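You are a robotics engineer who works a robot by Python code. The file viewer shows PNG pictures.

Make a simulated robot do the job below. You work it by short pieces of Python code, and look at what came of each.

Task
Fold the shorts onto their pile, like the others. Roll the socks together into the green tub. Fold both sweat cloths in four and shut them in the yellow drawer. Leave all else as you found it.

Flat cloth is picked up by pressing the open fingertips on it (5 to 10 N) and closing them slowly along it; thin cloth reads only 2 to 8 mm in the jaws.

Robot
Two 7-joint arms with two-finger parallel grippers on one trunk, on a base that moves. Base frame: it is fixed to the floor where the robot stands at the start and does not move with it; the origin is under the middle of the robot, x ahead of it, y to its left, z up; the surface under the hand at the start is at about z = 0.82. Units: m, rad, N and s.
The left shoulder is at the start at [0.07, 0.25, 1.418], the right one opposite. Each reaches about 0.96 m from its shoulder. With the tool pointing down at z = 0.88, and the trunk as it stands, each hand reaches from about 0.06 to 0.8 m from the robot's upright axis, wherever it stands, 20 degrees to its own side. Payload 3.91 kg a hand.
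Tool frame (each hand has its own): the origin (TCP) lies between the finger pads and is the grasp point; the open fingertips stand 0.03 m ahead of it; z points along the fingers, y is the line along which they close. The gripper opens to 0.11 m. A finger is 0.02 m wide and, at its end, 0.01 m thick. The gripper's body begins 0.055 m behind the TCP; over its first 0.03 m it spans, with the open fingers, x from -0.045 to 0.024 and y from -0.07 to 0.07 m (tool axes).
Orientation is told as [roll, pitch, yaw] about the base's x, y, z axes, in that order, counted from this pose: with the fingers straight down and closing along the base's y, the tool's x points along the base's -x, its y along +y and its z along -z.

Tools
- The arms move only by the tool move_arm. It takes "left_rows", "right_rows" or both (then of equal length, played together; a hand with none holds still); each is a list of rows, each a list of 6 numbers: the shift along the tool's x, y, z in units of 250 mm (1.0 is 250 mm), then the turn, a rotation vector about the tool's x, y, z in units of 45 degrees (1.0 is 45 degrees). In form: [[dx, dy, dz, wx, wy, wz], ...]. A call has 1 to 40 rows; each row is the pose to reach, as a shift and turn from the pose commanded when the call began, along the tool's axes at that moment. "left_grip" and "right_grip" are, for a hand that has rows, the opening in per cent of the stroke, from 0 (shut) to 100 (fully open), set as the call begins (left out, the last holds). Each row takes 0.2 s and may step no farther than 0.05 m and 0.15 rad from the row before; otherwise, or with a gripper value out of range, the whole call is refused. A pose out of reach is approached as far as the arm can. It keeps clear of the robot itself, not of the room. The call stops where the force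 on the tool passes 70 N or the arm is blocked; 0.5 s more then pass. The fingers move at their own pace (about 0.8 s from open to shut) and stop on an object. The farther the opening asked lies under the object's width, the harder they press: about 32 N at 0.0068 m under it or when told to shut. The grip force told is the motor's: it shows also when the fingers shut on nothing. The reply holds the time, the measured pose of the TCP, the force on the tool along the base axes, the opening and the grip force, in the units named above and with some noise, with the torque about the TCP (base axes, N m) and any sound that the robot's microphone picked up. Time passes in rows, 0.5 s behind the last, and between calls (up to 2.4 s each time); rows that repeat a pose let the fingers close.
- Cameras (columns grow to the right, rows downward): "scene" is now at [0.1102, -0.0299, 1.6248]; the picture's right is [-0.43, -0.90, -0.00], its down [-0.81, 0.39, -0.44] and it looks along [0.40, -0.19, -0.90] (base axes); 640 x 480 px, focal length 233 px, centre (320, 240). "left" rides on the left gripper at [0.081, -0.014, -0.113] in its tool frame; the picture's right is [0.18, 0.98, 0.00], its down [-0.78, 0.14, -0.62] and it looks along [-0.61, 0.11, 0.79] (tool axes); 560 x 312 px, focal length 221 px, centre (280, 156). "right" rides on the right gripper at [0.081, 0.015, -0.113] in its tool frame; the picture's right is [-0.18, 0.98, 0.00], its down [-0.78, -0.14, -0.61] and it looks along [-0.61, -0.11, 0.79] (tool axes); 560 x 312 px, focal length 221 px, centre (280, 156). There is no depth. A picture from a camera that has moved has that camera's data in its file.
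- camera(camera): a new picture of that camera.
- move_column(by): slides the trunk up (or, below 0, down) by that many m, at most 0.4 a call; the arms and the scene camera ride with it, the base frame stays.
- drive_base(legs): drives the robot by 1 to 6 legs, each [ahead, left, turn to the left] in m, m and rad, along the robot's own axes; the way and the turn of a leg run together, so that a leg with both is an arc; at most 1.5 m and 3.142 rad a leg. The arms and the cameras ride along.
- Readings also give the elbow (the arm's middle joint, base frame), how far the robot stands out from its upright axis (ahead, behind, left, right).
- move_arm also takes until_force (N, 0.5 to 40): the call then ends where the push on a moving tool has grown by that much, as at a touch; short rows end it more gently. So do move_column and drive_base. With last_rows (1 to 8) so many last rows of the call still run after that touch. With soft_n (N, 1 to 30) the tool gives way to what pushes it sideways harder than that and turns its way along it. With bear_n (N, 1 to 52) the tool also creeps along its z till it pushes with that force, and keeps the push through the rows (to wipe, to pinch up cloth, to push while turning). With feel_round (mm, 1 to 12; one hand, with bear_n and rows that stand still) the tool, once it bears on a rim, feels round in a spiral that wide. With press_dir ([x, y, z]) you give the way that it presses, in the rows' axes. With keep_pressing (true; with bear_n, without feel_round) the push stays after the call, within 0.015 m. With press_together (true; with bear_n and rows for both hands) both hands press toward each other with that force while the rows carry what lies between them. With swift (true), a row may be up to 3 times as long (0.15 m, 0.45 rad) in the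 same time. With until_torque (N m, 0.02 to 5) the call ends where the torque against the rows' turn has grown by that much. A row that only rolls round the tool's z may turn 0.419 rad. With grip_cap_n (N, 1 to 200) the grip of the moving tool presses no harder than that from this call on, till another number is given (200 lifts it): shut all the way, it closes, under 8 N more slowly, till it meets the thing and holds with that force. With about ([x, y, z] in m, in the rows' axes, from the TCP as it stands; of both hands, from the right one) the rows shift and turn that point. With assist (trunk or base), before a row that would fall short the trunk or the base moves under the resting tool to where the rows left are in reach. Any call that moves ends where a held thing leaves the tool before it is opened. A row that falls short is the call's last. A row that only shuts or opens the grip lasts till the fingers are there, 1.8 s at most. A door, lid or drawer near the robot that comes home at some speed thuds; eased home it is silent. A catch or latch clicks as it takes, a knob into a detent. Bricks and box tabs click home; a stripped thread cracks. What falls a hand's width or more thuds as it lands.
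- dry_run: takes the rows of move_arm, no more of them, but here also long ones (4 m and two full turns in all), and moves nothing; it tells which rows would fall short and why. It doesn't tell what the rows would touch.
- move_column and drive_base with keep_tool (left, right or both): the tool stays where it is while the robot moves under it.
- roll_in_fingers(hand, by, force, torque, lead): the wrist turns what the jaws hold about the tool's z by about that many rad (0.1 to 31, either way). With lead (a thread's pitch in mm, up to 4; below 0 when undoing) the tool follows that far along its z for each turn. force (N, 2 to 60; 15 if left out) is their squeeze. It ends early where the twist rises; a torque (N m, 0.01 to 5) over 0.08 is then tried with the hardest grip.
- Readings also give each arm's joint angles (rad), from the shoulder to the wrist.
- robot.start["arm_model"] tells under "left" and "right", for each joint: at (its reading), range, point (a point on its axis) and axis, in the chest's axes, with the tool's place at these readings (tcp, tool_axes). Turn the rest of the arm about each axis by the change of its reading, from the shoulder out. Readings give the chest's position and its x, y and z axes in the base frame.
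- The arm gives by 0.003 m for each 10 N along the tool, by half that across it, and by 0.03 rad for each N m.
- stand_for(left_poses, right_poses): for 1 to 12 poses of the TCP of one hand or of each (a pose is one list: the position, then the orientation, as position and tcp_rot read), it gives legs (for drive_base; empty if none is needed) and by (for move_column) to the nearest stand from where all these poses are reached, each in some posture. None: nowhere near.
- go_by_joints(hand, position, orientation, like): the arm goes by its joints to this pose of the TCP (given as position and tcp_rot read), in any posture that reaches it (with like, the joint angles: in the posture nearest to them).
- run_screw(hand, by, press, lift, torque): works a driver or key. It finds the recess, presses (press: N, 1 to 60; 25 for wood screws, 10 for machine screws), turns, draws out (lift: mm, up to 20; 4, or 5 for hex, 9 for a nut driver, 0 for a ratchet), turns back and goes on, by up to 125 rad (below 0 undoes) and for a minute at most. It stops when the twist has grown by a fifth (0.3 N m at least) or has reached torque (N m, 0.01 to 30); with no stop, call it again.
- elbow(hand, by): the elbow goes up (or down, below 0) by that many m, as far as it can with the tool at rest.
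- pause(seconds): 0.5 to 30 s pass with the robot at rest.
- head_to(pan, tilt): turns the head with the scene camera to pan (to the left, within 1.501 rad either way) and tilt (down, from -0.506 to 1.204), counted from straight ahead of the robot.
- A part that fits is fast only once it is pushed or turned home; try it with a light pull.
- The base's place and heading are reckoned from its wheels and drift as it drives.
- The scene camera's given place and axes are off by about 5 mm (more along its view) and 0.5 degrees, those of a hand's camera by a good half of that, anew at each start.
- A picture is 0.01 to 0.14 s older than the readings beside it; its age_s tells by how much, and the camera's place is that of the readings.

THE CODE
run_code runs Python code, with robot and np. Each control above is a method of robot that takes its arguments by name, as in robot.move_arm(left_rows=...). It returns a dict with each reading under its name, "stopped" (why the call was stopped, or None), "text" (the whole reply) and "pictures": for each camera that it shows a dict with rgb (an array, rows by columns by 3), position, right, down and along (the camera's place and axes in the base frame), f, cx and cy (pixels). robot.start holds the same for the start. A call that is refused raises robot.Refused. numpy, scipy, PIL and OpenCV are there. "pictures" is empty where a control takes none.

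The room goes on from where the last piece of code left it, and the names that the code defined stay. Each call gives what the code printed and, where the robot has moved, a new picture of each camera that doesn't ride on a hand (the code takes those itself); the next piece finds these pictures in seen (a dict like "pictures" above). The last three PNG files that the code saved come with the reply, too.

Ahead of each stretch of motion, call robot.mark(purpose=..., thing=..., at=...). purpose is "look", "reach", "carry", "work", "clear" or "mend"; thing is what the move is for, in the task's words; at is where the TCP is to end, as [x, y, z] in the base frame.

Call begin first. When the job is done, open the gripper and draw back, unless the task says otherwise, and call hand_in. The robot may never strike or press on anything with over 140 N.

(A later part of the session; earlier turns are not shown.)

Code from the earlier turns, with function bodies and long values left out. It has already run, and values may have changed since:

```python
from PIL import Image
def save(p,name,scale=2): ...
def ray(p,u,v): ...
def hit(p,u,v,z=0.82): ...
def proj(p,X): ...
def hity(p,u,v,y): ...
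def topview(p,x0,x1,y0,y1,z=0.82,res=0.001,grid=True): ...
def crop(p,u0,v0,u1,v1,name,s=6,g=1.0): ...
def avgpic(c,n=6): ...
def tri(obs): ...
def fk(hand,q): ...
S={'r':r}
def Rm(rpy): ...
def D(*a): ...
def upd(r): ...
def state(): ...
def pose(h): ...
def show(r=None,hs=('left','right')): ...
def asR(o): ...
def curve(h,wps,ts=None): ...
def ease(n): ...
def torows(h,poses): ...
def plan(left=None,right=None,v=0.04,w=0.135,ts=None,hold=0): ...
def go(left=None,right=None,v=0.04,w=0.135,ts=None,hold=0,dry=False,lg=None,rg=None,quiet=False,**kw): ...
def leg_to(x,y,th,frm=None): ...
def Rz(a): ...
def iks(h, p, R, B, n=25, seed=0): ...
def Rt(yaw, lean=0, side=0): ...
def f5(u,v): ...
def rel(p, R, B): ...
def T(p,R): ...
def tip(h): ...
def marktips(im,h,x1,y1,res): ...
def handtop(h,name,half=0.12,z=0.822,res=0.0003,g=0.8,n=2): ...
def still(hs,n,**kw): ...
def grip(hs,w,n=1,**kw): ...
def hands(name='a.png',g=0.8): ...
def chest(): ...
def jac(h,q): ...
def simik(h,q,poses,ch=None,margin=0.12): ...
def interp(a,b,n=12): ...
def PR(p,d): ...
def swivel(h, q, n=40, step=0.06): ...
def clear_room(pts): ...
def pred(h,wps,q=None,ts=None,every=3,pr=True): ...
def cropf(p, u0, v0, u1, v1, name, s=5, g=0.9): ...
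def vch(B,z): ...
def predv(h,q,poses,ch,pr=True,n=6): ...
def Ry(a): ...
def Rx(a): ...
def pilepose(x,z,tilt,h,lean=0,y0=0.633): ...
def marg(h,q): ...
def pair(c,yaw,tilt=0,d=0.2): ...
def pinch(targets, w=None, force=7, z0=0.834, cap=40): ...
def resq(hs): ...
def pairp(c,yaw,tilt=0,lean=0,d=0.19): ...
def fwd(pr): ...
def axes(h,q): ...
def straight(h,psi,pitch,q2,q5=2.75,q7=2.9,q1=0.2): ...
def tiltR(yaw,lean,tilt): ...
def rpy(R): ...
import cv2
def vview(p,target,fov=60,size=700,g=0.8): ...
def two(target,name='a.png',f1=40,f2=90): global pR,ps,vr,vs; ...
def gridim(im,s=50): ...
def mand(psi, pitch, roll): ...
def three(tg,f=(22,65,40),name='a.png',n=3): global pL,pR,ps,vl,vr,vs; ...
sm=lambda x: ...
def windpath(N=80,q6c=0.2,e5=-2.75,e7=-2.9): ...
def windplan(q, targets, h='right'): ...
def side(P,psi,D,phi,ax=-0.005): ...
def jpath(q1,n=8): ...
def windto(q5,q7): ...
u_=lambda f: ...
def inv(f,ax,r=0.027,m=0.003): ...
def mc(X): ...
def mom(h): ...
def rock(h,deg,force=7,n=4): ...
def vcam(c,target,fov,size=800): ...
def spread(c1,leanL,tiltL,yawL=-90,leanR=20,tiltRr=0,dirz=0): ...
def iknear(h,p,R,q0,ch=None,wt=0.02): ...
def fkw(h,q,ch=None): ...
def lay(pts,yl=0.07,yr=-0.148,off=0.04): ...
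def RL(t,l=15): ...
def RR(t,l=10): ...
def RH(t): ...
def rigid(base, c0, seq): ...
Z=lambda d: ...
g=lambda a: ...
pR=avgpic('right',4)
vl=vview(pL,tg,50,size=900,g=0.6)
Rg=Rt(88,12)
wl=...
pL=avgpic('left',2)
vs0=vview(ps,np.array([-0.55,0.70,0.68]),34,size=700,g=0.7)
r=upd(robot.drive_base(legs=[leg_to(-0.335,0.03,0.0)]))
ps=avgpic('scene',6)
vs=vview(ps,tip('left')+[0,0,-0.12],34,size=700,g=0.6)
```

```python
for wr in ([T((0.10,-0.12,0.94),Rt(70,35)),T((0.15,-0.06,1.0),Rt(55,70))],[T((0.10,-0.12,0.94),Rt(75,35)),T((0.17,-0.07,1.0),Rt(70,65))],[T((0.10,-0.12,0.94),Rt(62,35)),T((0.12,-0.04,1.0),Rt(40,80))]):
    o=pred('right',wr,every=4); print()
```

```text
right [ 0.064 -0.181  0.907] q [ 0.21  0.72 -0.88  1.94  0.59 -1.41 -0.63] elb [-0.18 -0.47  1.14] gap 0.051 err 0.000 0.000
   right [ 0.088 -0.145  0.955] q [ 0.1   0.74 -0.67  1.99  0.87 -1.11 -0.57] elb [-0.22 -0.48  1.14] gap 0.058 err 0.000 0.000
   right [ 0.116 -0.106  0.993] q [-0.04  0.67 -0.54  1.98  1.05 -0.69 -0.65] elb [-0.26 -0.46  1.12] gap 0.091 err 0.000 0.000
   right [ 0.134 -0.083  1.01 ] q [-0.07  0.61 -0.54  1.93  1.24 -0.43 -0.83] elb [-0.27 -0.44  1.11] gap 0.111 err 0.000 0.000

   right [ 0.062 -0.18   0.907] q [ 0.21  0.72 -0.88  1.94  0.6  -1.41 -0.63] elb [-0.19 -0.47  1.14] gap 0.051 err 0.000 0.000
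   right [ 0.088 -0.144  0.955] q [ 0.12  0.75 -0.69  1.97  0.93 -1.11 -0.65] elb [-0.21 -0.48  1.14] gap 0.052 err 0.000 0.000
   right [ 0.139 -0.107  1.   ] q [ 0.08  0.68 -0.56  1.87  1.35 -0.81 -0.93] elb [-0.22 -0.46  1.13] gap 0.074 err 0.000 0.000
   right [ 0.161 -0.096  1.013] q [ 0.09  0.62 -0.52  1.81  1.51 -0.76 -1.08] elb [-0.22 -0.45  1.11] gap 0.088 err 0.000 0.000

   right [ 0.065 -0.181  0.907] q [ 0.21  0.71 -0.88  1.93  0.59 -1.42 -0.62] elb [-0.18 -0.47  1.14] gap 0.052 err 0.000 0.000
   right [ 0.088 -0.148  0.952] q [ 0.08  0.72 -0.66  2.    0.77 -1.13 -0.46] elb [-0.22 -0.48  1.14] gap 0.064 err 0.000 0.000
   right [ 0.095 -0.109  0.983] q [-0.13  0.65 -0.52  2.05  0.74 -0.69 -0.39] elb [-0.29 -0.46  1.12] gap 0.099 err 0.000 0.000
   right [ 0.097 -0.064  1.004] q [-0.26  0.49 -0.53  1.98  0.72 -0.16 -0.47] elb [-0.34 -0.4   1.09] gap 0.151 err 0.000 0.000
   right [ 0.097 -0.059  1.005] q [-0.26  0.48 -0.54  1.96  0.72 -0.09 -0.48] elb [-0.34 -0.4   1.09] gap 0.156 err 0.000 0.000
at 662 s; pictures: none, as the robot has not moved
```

```python
wr=[T((0.10,-0.115,0.94),Rt(76,35)),T((0.17,-0.07,1.015),Rt(72,64))]
robot.mark(purpose='reach',thing='teal sweat cloth, a hanging corner',at=list(wr[-1][0]))
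r=go(right=wr,rg=0.05)
three(np.array([0.23,0.07,1.02]),f=(26,60,90),name='a.png')
vr=vview(pR,np.array([0.23,0.07,1.02]),60,size=1000,g=0.55); Image.fromarray(gridim(vr['rgb'])).save('b.png')
```

```text
t 665.1 stopped None base [-0.3393, 0.0261, 0.007] chest z 1.4425 out [0.568, 0.29, 0.377, 0.568]
  right [0.1613, -0.0961, 1.0274] [  0.1 -63.9  72.1] F [-0.2, 0.0, -0.3] w 0.0499 gf 0.0 elb [-0.2039, -0.4522, 1.1201] q [0.115, 0.639, -0.52, 1.84, 1.497, -0.808, -1.045]
  ["right joints allow a turn about the tool's z of: [4.189, -1.92]", 'stops so far: 5']
at 665 s; pictures: scene, a.png, b.png
```

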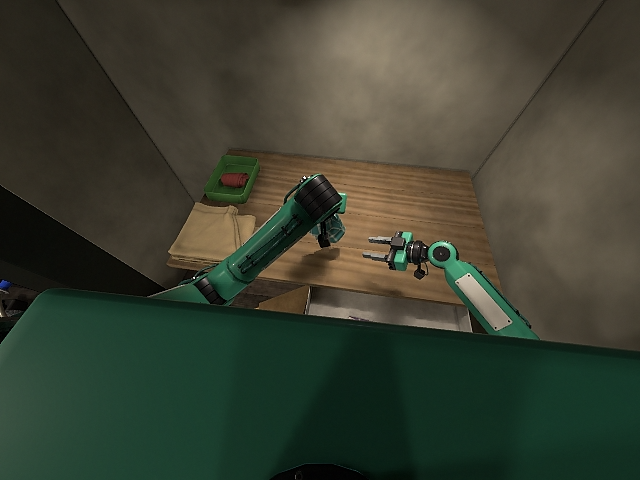

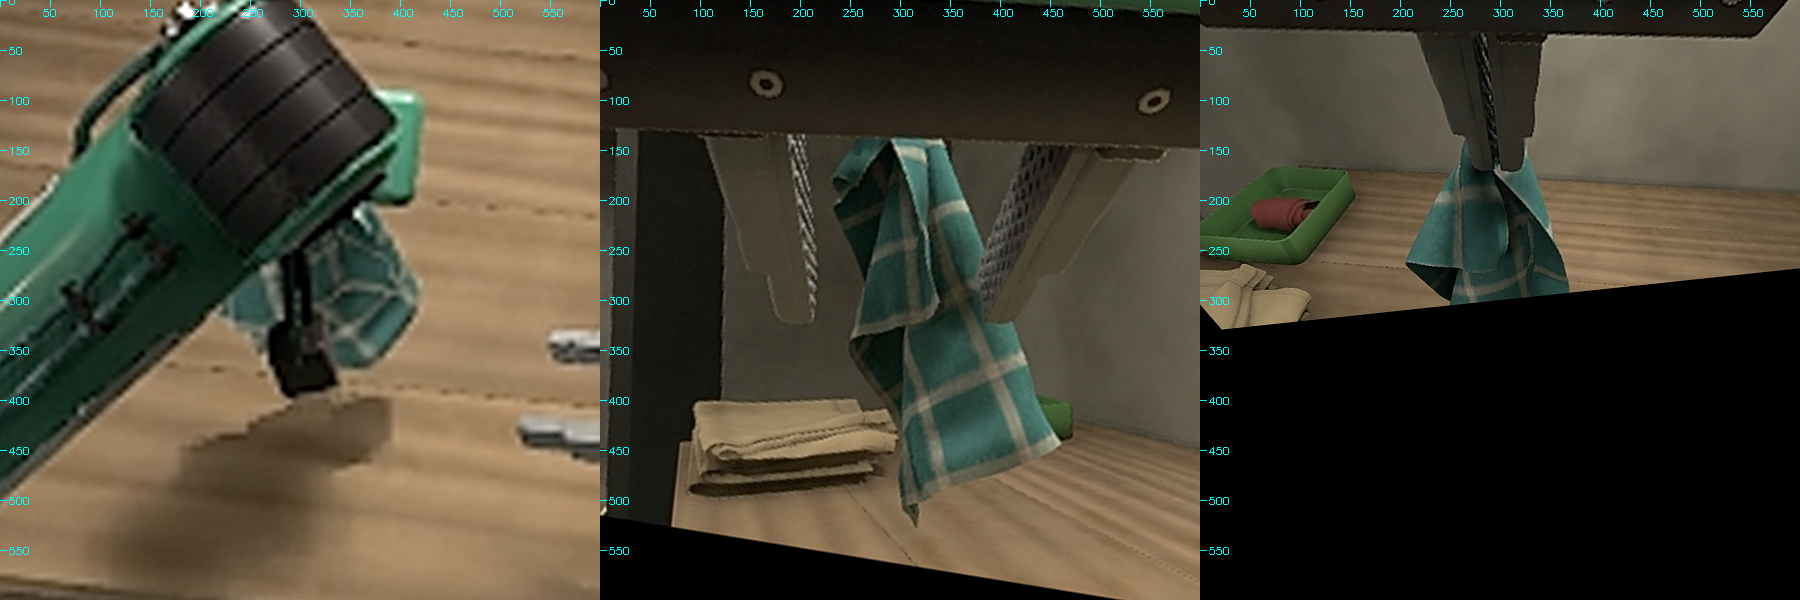

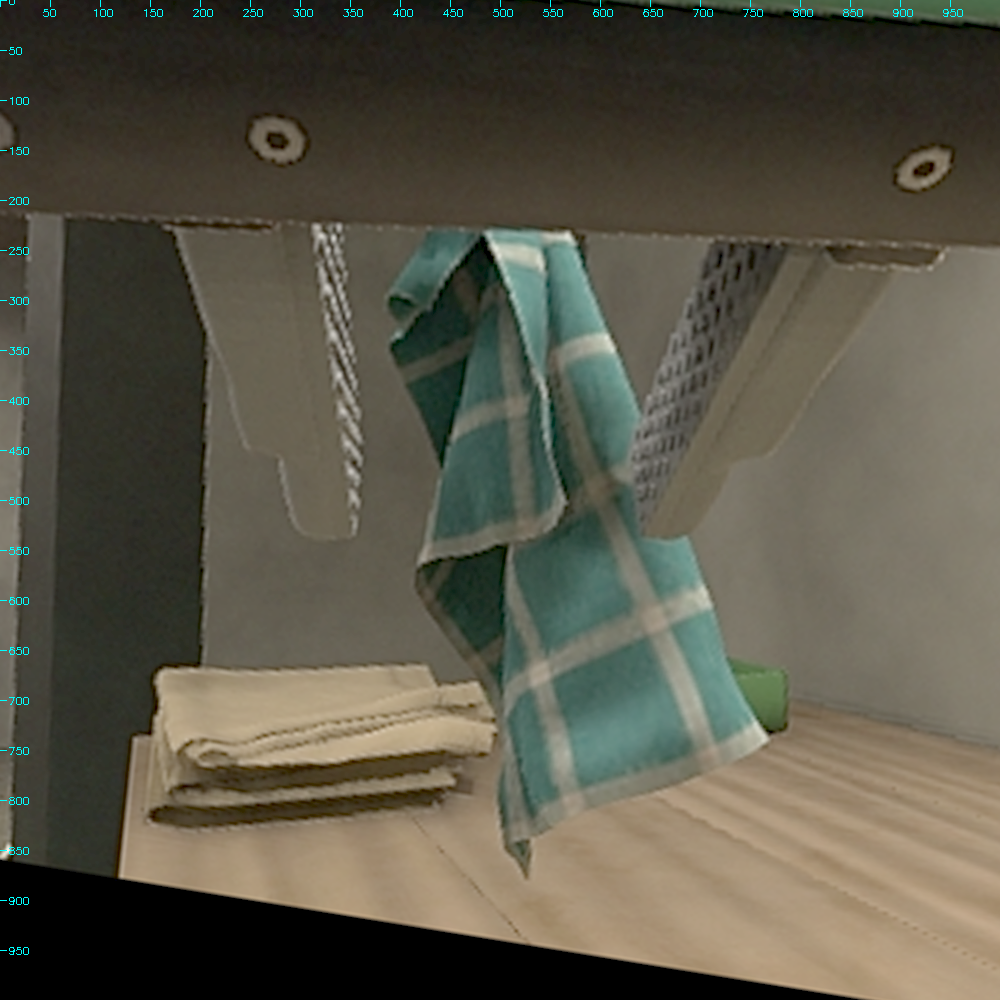

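```python
from PIL import ImageDraw
def epi(src,uv,dsts,ds):
    o,d=ray(src,*uv); out=[]
    for v in dsts:
        im=Image.fromarray(gridim(v['rgb'])); dr=ImageDraw.Draw(im)
        for t in ds:
            u,w=proj(v,o+t*d); dr.ellipse([u-3,w-3,u+3,w+3],outline=(255,0,0)); dr.text((u+4,w-4),'%d'%round(t*100),fill=(255,255,0))
        out.append(np.array(im))
    return np.hstack(out),o,d
pL=avgpic('left',6); ps=avgpic('scene',8)
vl=vview(pL,np.array([0.22,0.06,1.08]),56,size=900,g=0.55); vs=vview(ps,np.array([0.23,0.06,1.0]),14,size=900,g=0.6)
im,o,d=epi(vr,(560,512),[vl,vs],np.arange(0.22,0.35,0.02)); Image.fromarray(im).save('a.png'); print(o,d,[ (o+t*d).round(3) for t in (0.24,0.28,0.32)])
```

```text
[ 0.1054 -0.222   1.0042] [0.4548 0.8898 0.0358] [array([ 0.215, -0.008,  1.013]), array([0.233, 0.027, 1.014]), array([0.251, 0.063, 1.016])]
at 665 s; pictures: a.png
```

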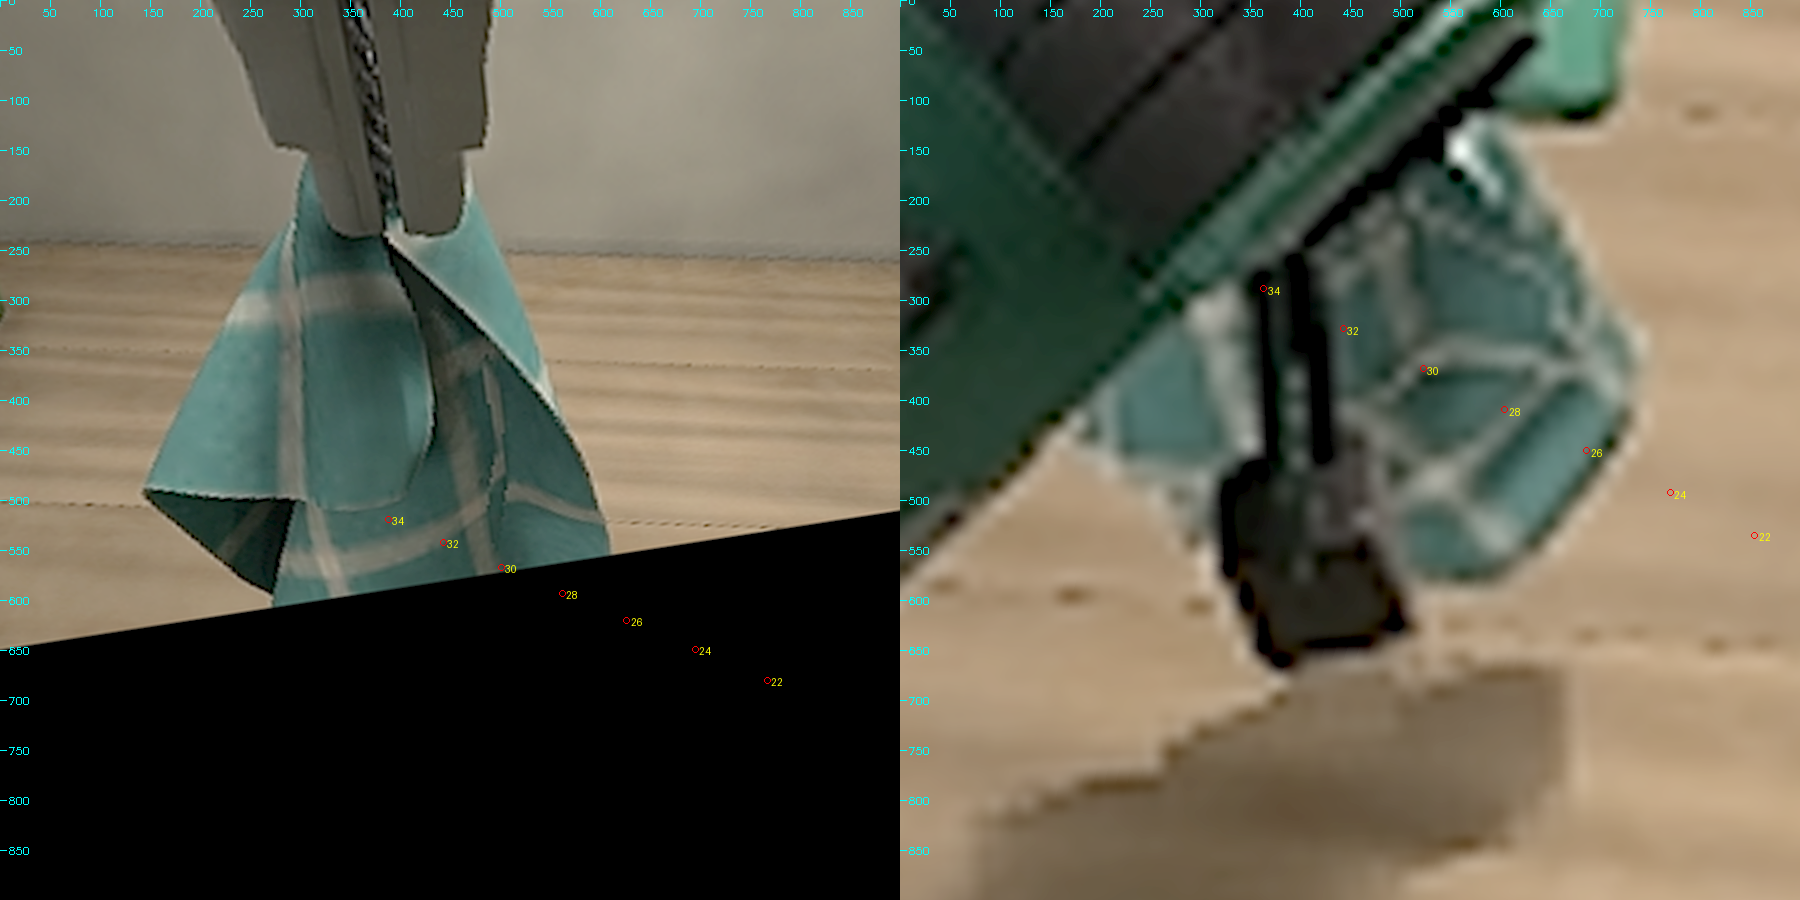

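```python
vr0=vr
wr=[T((0.228,-0.04,1.018),Rt(92,90))]
o=pred('right',wr,every=4)
if min(clear_room(a[1]) for a in o)>0.045:
    r=go(right=wr,rg=0.03)
pR=avgpic('right',6)
vr=vview(pR,np.array([0.225,0.02,1.02]),60,size=1000,g=0.5); Image.fromarray(gridim(vr['rgb'])).save('b.png')
```

```text
right [ 0.169 -0.093  1.026] q [ 0.13  0.61 -0.51  1.78  1.6  -0.84 -1.15] elb [-0.2  -0.44  1.12] gap 0.084 err 0.000 0.000
   right [ 0.223 -0.072  1.019] q [ 0.32  0.38 -0.46  1.27  2.05 -1.27 -1.69] elb [-0.13 -0.36  1.09] gap 0.153 err 0.000 0.000
   right [ 0.229 -0.07   1.018] q [ 0.35  0.35 -0.46  1.21  2.08 -1.33 -1.73] elb [-0.12 -0.35  1.09] gap 0.163 err 0.000 0.000
t 666.8 stopped None base [-0.3393, 0.0261, 0.007] chest z 1.442 out [0.624, 0.29, 0.378, 0.457]
  right [0.2286, -0.0679, 1.0189] [175.3 -89.7 -83.6] F [0.4, -0.6, 0.0] w 0.0297 gf 0.0 elb [-0.1207, -0.3483, 1.0934] q [0.342, 0.346, -0.44, 1.222, 2.065, -1.33, -1.726]
  ["right joints allow a turn about the tool's z of: [5.061, -1.222]", 'stops so far: 5']
at 667 s; pictures: scene, b.png
```

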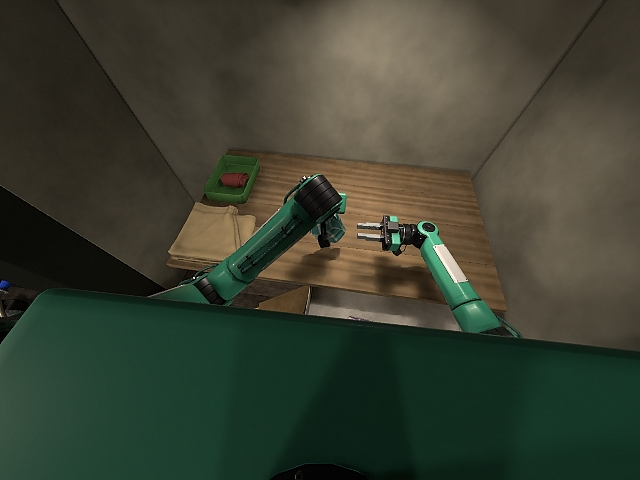

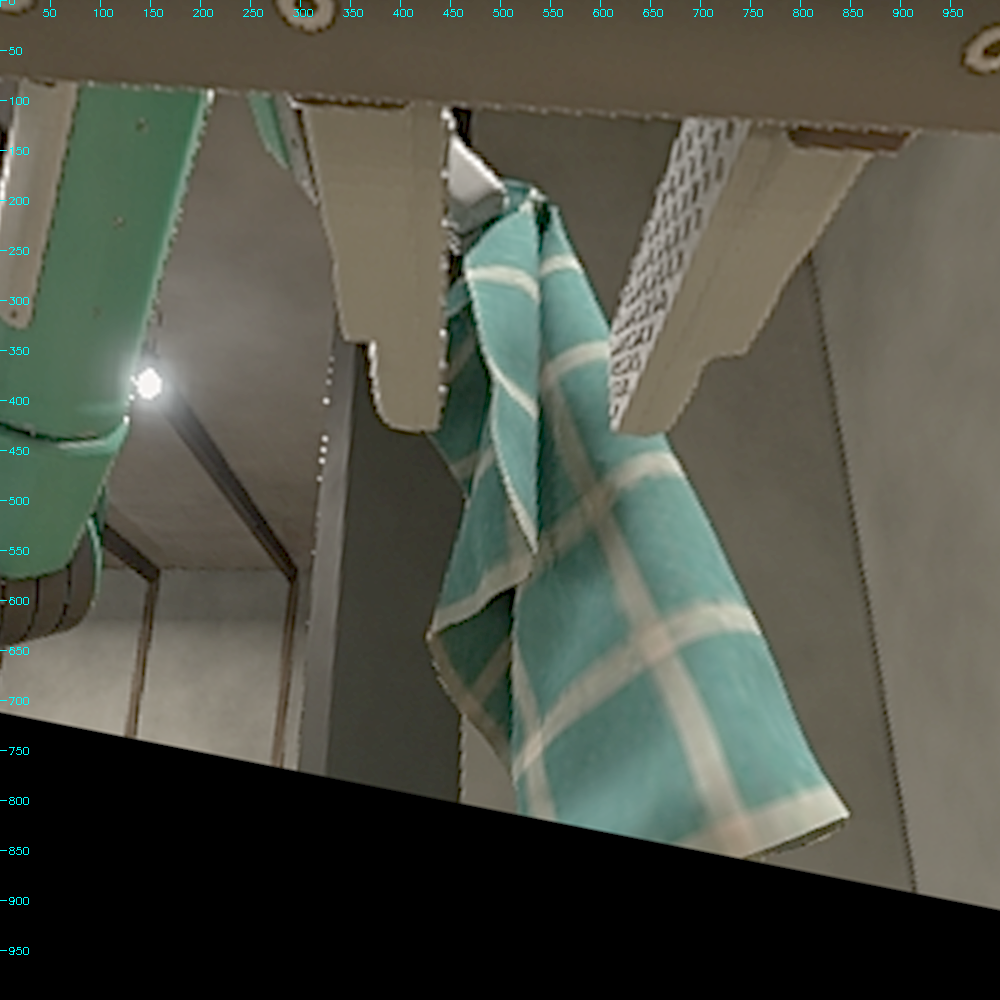

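```python
for n,a,b in [('corner',(563,508),(537,550)),('hem bend',(535,535),(522,578)),('hem far',(420,560),(430,636)),('edge h2',(541,385),(492,372)),('edge h1',(487,238),(467,270)),('h2 back',(530,405),(537,415)),('big panel cross',(660,620),(652,648)),('big corner',(768,738),(850,815)),('big c2',(600,487),(600,497))]:
    print(n,tri([(vr0,*a),(vr,*b)]))
p,R=pose('right'); w=S['r']['right_grip_width']
for s in (1,-1):
    q=p+0.03*R[:,2]+s*w/2*R[:,1]+0.01*R[:,0]; print(q,proj(vr,q))
vz=vview(pR,np.array([0.228,0.02,1.025]),24,size=900,g=0.5); vz0=vview(avgpic('left',1),np.array([0.228,0.02,1.025]),24,size=900,g=0.5)
Image.fromarray(gridim(vz['rgb'])).save('a.png')
```

```text
corner (array([0.2366, 0.0354, 1.0141]), [array([-4.1,  5.2]), array([ 4.6, -7. ])])
hem bend (array([0.2318, 0.0438, 1.007 ]), [array([ 0.1, -0.1]), array([-0.1,  0.1])])
hem far (array([0.2048, 0.084 , 0.9991]), [array([ 2.2, -3.1]), array([-2.6,  3.8])])
edge h2 (array([0.2221, 0.0169, 1.0539]), [array([ 2.8, -2.8]), array([-2.8,  3.8])])
edge h1 (array([0.2151, 0.0451, 1.1079]), [array([ 1.3, -1.3]), array([-1.2,  1.6])])
h2 back (array([0.2343, 0.0464, 1.0546]), [array([ 8.3, -7.8]), array([-8.4, 10.4])])
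big panel cross (array([0.2585, 0.009 , 0.9803]), [array([ 0.2, -0.3]), array([-0.3,  0.4])])
big corner (array([ 0.2927, -0.001 ,  0.9439]), [array([ 2.9, -3.5]), array([-4.1,  6.1])])
big c2 (array([0.2509, 0.0306, 1.0241]), [array([ 3.5, -3.5]), array([-3.8,  4.9])])
[ 0.2129 -0.0383  1.0091] [444.9528 434.3076]
[ 0.2426 -0.0374  1.0091] [605.4877 438.9672]
at 667 s; pictures: a.png
```

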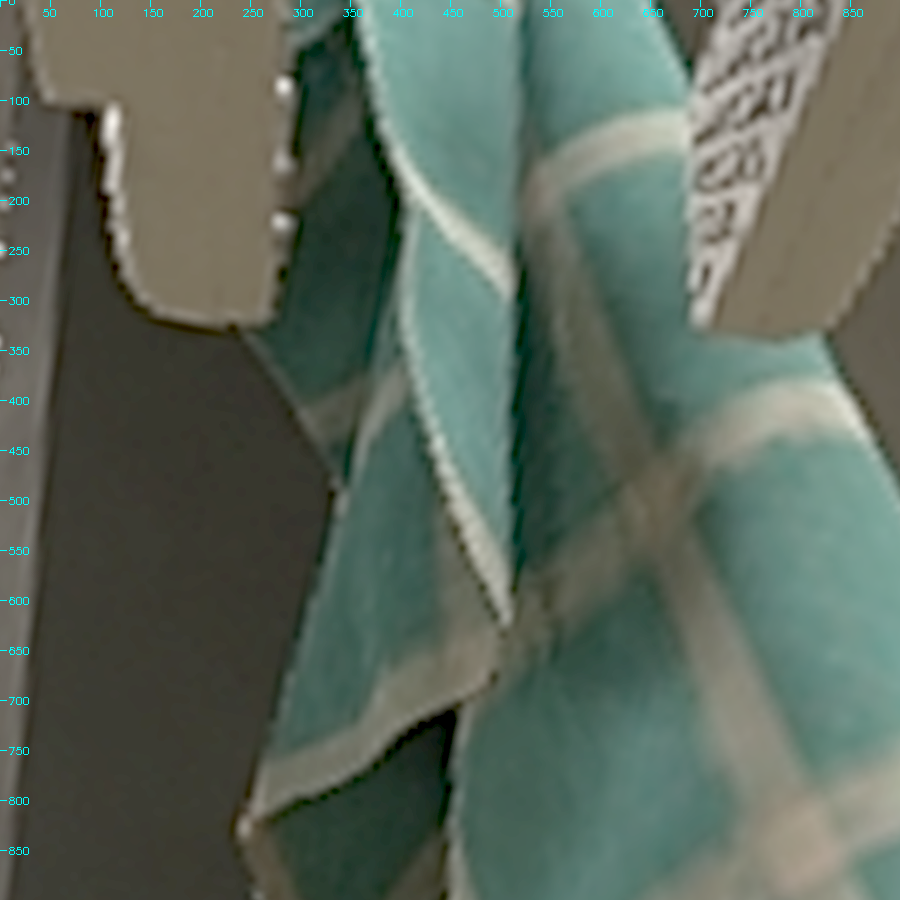

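```python
vz0=vview(vr0,np.array([0.225,0.02,1.03]),22,size=900,g=1.0)
im,o,d=epi(vz,(401,325),[vz0],np.arange(0.17,0.25,0.01)); im2,o2,d2=epi(vz,(507,622),[vz0],np.arange(0.19,0.27,0.01))
Image.fromarray(np.hstack([im,im2])).save('a.png')
print([(round(t,2),(o+t*d).round(3)) for t in (0.18,0.19,0.2,0.21)]); print([(round(t,2),(o2+t*d2).round(3)) for t in (0.21,0.22,0.23,0.24)])
```

```text
[(0.18, array([ 0.222, -0.02 ,  1.019])), (0.19, array([ 0.222, -0.011,  1.024])), (0.2, array([ 0.222, -0.002,  1.028])), (0.21, array([0.222, 0.006, 1.033]))]
[(0.21, array([0.234, 0.017, 1.005])), (0.22, array([0.234, 0.027, 1.009])), (0.23, array([0.235, 0.036, 1.012])), (0.24, array([0.236, 0.046, 1.015]))]
at 667 s; pictures: a.png
```

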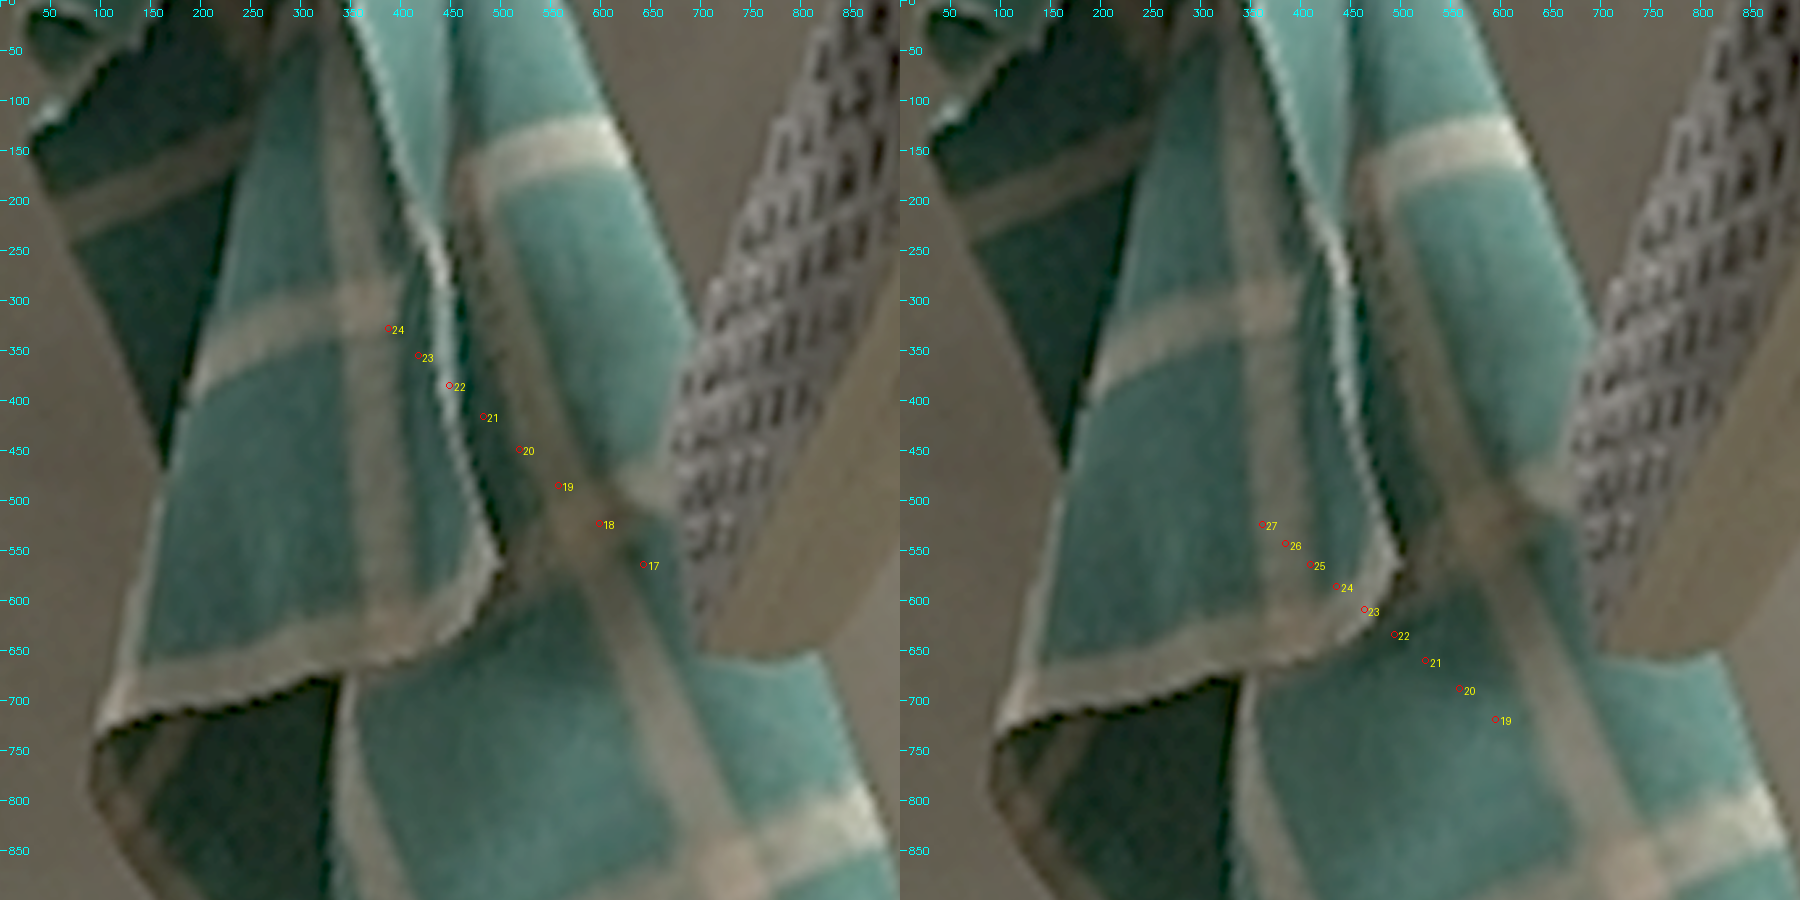

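```python
Rg=Rt(82,100); z=Rg[:,2]; Cx=np.array([0.2285,0.018,1.023])
wr=[T(Cx-0.02*z,Rg),T(Cx+0.02*z,Rg)]
o=pred('right',wr,every=9)
robot.mark(purpose='reach',thing='teal sweat cloth, first corner',at=list(wr[-1][0]))
r=go(right=wr,rg=0.022,v=0.015,w=0.1)
pR=avgpic('right',4); pL=avgpic('left',3)
vr=vview(pR,Cx+[0,0.01,0],40,size=900,g=0.5); Image.fromarray(gridim(vr['rgb'])).save('a.png')
```

```text
right [ 0.223 -0.055  1.015] q [ 0.28  0.3  -0.4   1.24  2.1  -1.27 -1.78] elb [-0.14 -0.33  1.08] gap 0.184 err 0.000 0.000
   right [0.227 0.008 1.021] q [ 0.25  0.18 -0.39  1.24  2.1  -1.16 -1.82] elb [-0.15 -0.29  1.06] gap 0.230 err 0.000 0.000
t 669.4 stopped None base [-0.3393, 0.0261, 0.007] chest z 1.4417 out [0.613, 0.29, 0.378, 0.391]
  right [0.2287, 0.0071, 1.0218] [-178.1  -80.2  -99.8] F [-0.3, 0.4, -0.1] w 0.0218 gf 0.0 elb [-0.1454, -0.2879, 1.067] q [0.257, 0.185, -0.398, 1.243, 2.1, -1.157, -1.827]
  ["right joints allow a turn about the tool's z of: [5.061, -1.222]", 'stops so far: 5']
at 670 s; pictures: scene, a.png
```

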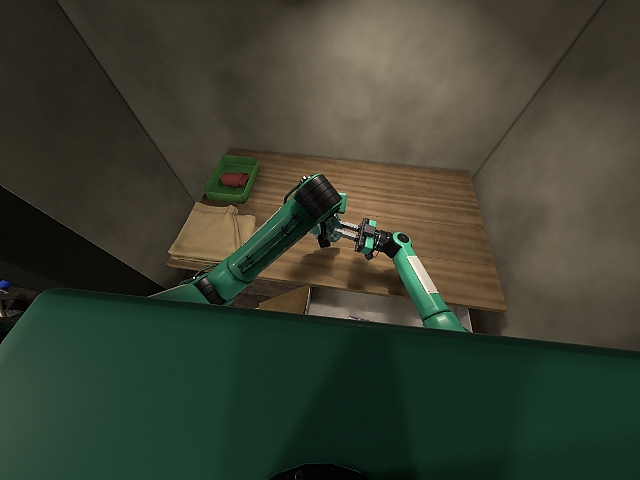

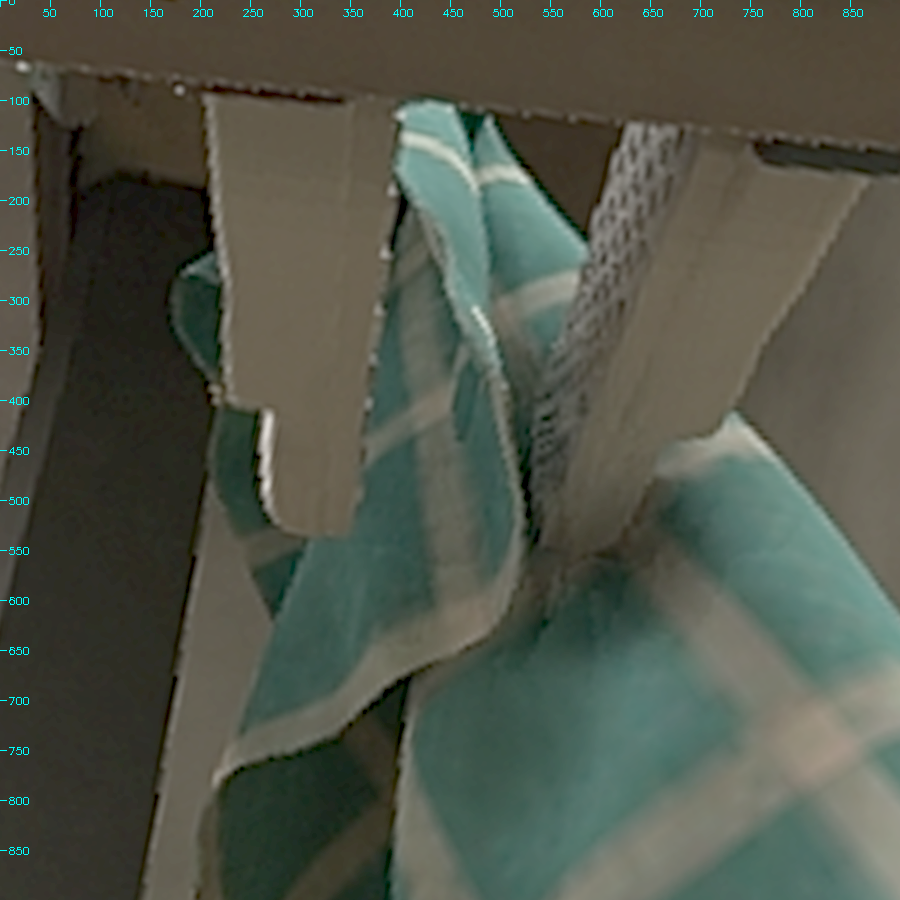

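```python
ps=avgpic('scene',8); pL=avgpic('left',4)
vs=vview(ps,Cx+[0,0.01,0],10,size=900,g=0.6); vl=vview(pL,np.array([0.225,0.04,1.06]),40,size=900,g=0.55)
im,o,d=epi(vr,(522,525),[vl,vs],np.arange(0.14,0.21,0.01)); Image.fromarray(im).save('a.png')
print([(round(t,2),(o+t*d).round(3)) for t in (0.15,0.16,0.17,0.18)],tip('right'))
p,R=pose('right'); w=S['r']['right_grip_width']
for s in (1,-1):
    q=p+0.03*R[:,2]+s*(w/2+0.005)*R[:,1]-0.01*R[:,0]; print(q,proj(vs,q),proj(vl,q))
```

```text
[(0.15, array([0.237, 0.027, 1.012])), (0.16, array([0.24 , 0.034, 1.018])), (0.17, array([0.242, 0.042, 1.024])), (0.18, array([0.245, 0.05 , 1.03 ]))] [0.2327 0.0364 1.0269]
[0.2167 0.0369 1.0367] [390.6771 463.808 ] [472.1024 573.4312]
[0.2482 0.0325 1.0369] [417.8232 289.9309] [474.4932 452.5172]
at 670 s; pictures: a.png
```

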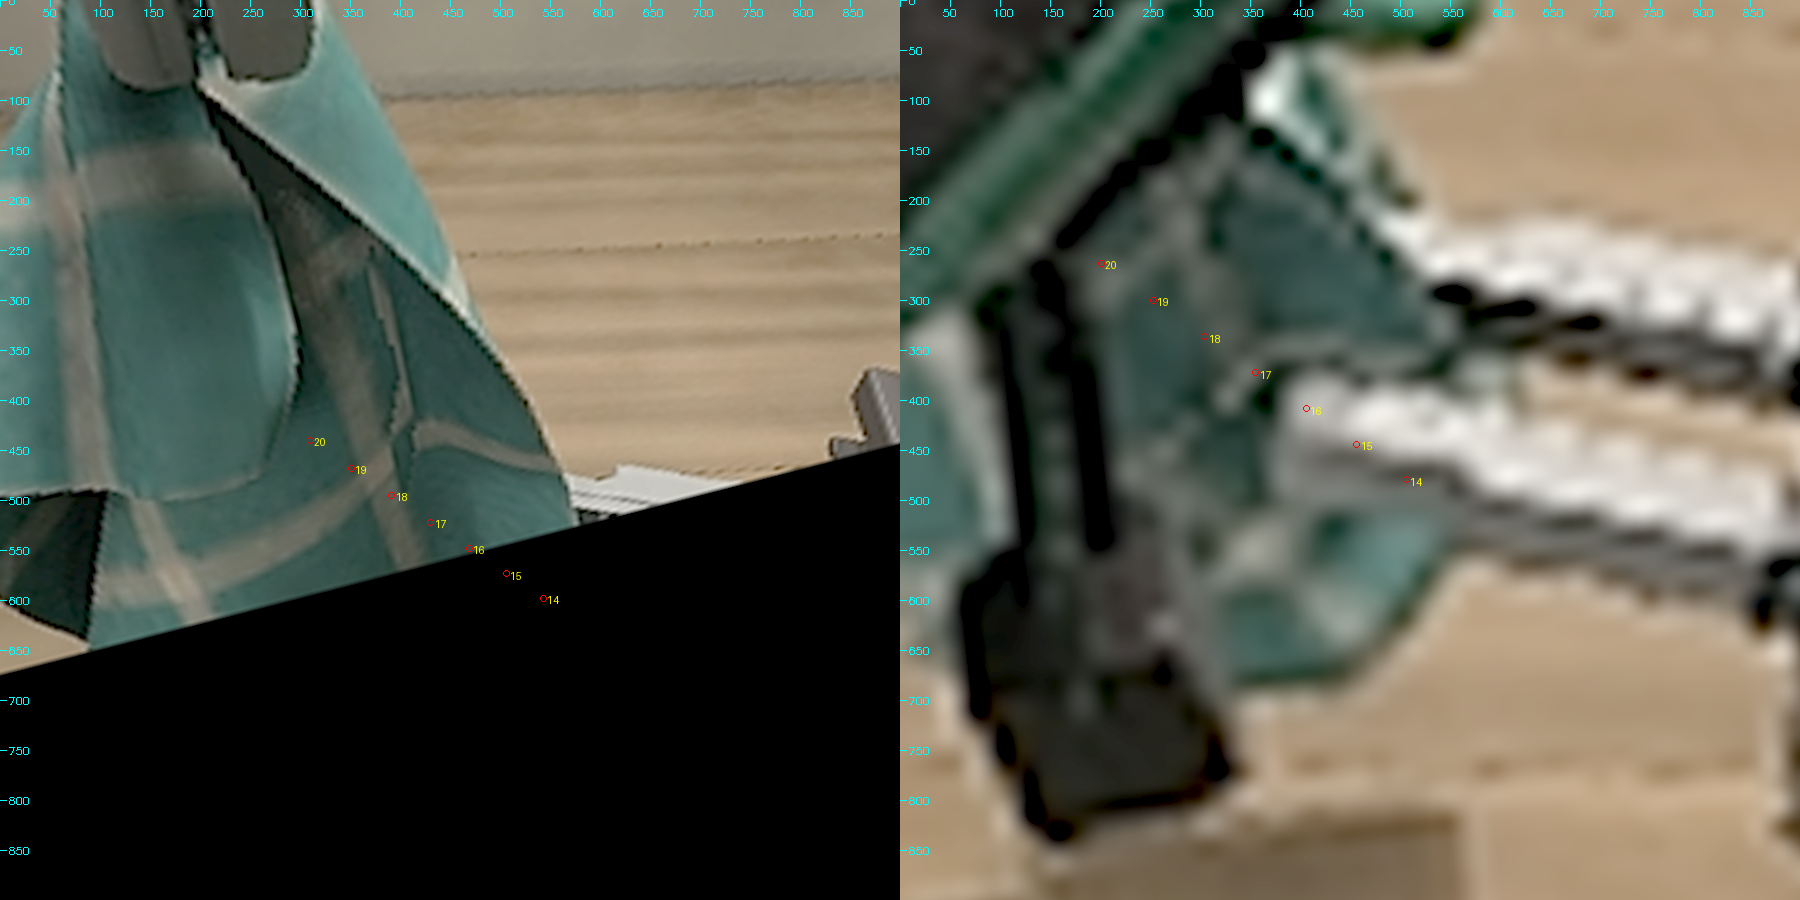

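```python
r=grip(('right',),0,n=1,grip_cap_n=200); show(r,['right'])
pR=avgpic('right',3); vr=vview(pR,Cx+[0,0.01,0],40,size=900,g=0.5); Image.fromarray(gridim(vr['rgb'])).save('a.png')
tl,tr=tip('left'),tip('right'); print(np.linalg.norm(tl-tr))
wr=[T((0.24,0.0,1.09),Rt(83,78)),T((0.245,-0.025,1.16),Rt(84,52)),T((0.245,-0.035,1.225),Rt(85,28))]
wl=[T((0.225,0.085,1.16),Rt(-25,38)),T((0.23,0.09,1.17),Rt(-50,38)),T((0.235,0.075,1.18),Rt(-72,40))]
o=pred('right',wr,every=4); o=pred('left',wl,every=4)
pl=plan(wl,wr); print([round(np.linalg.norm((a[0]+0.03*a[1][:,2])-(b[0]+0.03*b[1][:,2])),3) for a,b in zip(pl['left'],pl['right'])])
```

```text
t 670.3 stopped None base [-0.3393, 0.0261, 0.007] chest z 1.4417 out [0.613, 0.29, 0.378, 0.391]
  right [0.2272, 0.0086, 1.0221] [-178.5  -80.   -99.3] F [-0.5, -0.1, -0.3] w 0.0017 gf 32.1 elb [-0.1454, -0.2879, 1.067] q [0.257, 0.183, -0.4, 1.241, 2.098, -1.155, -1.826]
  ["right joints allow a turn about the tool's z of: [5.061, -1.222]", 'stops so far: 5']
0.1224358618750723
   right [0.229 0.001 1.035] q [ 0.26  0.23 -0.42  1.32  2.06 -1.11 -1.74] elb [-0.14 -0.3   1.07] gap 0.211 err 0.000 0.000
   right [ 0.24  -0.041  1.133] q [ 0.5   0.56 -0.64  1.71  1.65 -1.01 -1.  ] elb [-0.08 -0.42  1.15] gap 0.094 err 0.000 0.000
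   right [ 0.244 -0.049  1.225] q [ 0.9   0.59 -0.84  1.83  1.4  -1.4  -0.5 ] elb [ 0.01 -0.43  1.24] gap 0.103 err 0.000 0.000
   right [ 0.244 -0.049  1.251] q [ 1.02  0.56 -0.89  1.82  1.39 -1.56 -0.42] elb [ 0.04 -0.42  1.27] gap 0.127 err 0.000 0.000
   left [0.204 0.075 1.171] q [ 0.5   0.18 -0.77  2.09  0.04 -1.81  0.73] elb [-0.07  0.34  1.1 ] gap 0.663 err 0.000 0.000
   left [0.211 0.098 1.187] q [ 0.53  0.36 -0.66  2.12  0.52 -1.6   0.32] elb [-0.06  0.41  1.12] gap 0.743 err 0.000 0.000
   left [0.224 0.1   1.199] q [ 0.62  0.44 -0.61  1.99  0.98 -1.48 -0.18] elb [-0.04  0.44  1.15] gap 0.787 err 0.000 0.000
   left [0.229 0.093 1.203] q [ 0.66  0.44 -0.62  1.93  1.09 -1.48 -0.34] elb [-0.03  0.44  1.16] gap 0.789 err 0.000 0.000
[np.float64(0.118), np.float64(0.113), np.float64(0.11), np.float64(0.109), np.float64(0.111), np.float64(0.115), np.float64(0.117), np.float64(0.117), np.float64(0.118), np.float64(0.119), np.float64(0.119)]
at 671 s; pictures: scene, a.png
```

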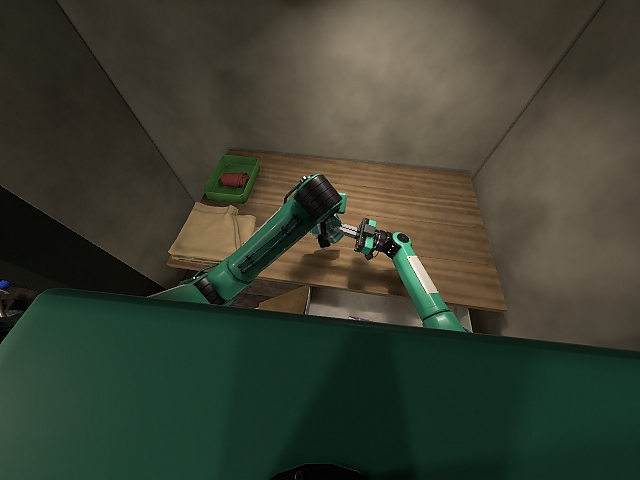

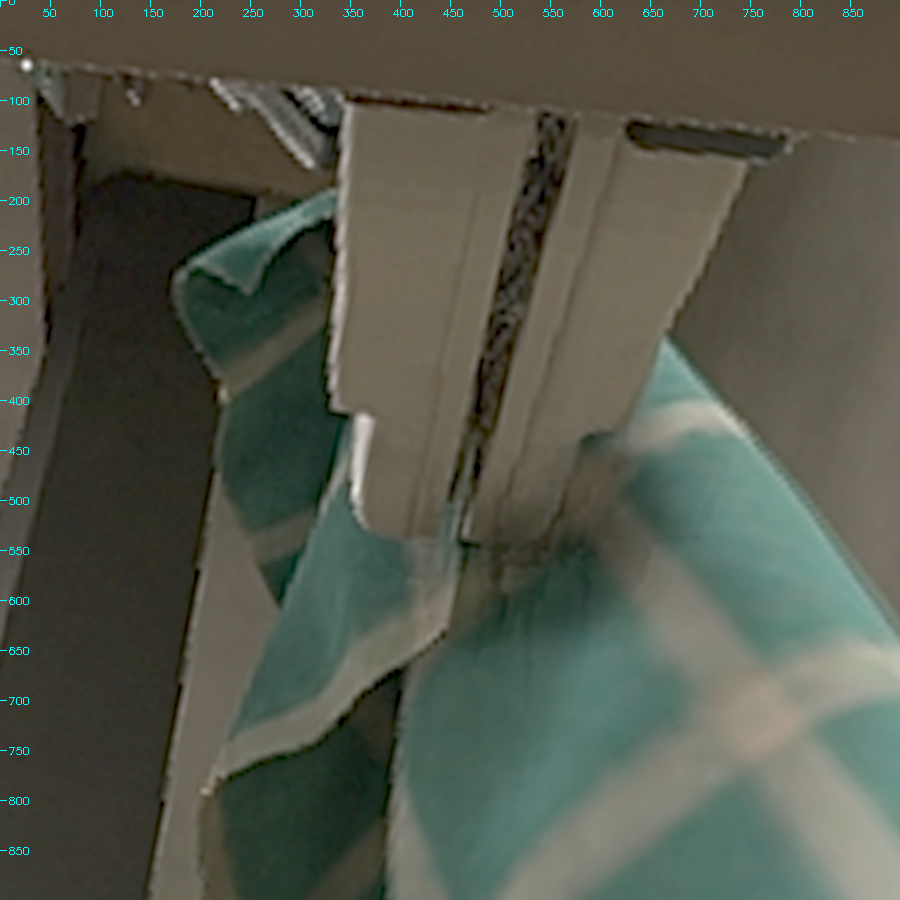

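```python
wr=[T((0.24,0.0,1.09),Rt(83,78)),T((0.245,-0.025,1.16),Rt(84,52)),T((0.245,-0.035,1.21),Rt(85,33)),T((0.245,-0.035,1.235),Rt(85,22))]
wl=[T((0.225,0.08,1.16),Rt(-28,38)),T((0.23,0.08,1.165),Rt(-55,40)),T((0.235,0.06,1.16),Rt(-76,48)),T((0.24,0.035,1.15),Rt(-88,58))]
o=pred('right',wr,every=20); o2=pred('left',wl,every=20)
pl=plan(wl,wr); dm=max(np.linalg.norm((a[0]+0.03*a[1][:,2])-(b[0]+0.03*b[1][:,2])) for a,b in zip(pl['left'],pl['right'])); print(dm)
if dm<0.12 and min(clear_room(a[1]) for a in o)>0.045:
    robot.mark(purpose='work',thing='teal sweat cloth, hang it by a corner',at=list(wr[-1][0]))
    r=go(left=wl,right=wr,v=0.035,w=0.12)
    if not r['stopped']:
        robot.mark(purpose='reach',thing='teal sweat cloth, second corner',at=[0.245,0.11,1.03])
        r=grip(('left',),0.04,n=1)
        wl=[T((0.24,0.07,1.14),Rt(-89,62)),T((0.243,0.09,1.08),Rt(-90,70)),T((0.245,0.085,1.035),Rt(-90,74))]
        r=go(left=wl,v=0.035)
upd(robot.pause(seconds=1.0)) 
three(np.array([0.245,-0.03,1.06]),f=(36,80,75),name='a.png')
vl=vview(pL,np.array([0.245,-0.03,1.03]),60,size=1000,g=0.55); Image.fromarray(gridim(vl['rgb'])).save('b.png')
```

```text
right [0.229 0.001 1.035] q [ 0.26  0.23 -0.42  1.32  2.06 -1.11 -1.74] elb [-0.14 -0.3   1.07] gap 0.211 err 0.000 0.000
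   right [ 0.244 -0.046  1.263] q [ 1.09  0.53 -0.93  1.8   1.37 -1.65 -0.38] elb [ 0.06 -0.4   1.29] gap 0.146 err 0.000 0.000
   left [0.204 0.074 1.171] q [ 0.5   0.17 -0.77  2.08  0.04 -1.81  0.73] elb [-0.07  0.34  1.1 ] gap 0.662 err 0.000 0.000
   left [0.239 0.06  1.166] q [ 0.58  0.39 -0.59  1.72  1.42 -1.28 -0.84] elb [-0.05  0.42  1.14] gap 0.801 err 0.000 0.000
0.1189537213962154
t 675.2 stopped None base [-0.3393, 0.0261, 0.007] chest z 1.443 out [0.637, 0.29, 0.47, 0.518]
  left [0.2395, 0.0592, 1.1659] [  0.  -58.1 -88.1] F [0.1, 0.2, 0.9] w 0.0019 gf 31.6 elb [-0.0555, 0.4201, 1.1357] q [0.567, 0.382, -0.578, 1.73, 1.408, -1.286, -0.84]
  right [0.2442, -0.0476, 1.2628] [ -0.3 -21.9  85.3] F [-0.4, 0.8, -0.7] w 0.0017 gf 32.1 elb [0.0533, -0.4032, 1.2873] q [1.08, 0.52, -0.92, 1.808, 1.356, -1.667, -0.374]
  ["left joints allow a turn about the tool's z of: [2.094, -4.014]", "right joints allow a turn about the tool's z of: [3.491, -2.618]", 'stops so far: 5']
t 678.1 stopped None base [-0.3393, 0.0261, 0.007] chest z 1.443 out [0.641, 0.29, 0.457, 0.518]
  left [0.2453, 0.1164, 1.0443] [ -0.6 -73.8 -89.6] F [-0.4, 0.4, -0.3] w 0.0399 gf 0.0 elb [-0.1151, 0.4078, 1.0999] q [0.382, 0.347, -0.429, 1.393, 1.717, -1.279, -1.429]
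  ["left joints allow a turn about the tool's z of: [1.571, -4.538]", 'stops so far: 5']
at 682 s; pictures: scene, a.png, b.png
```

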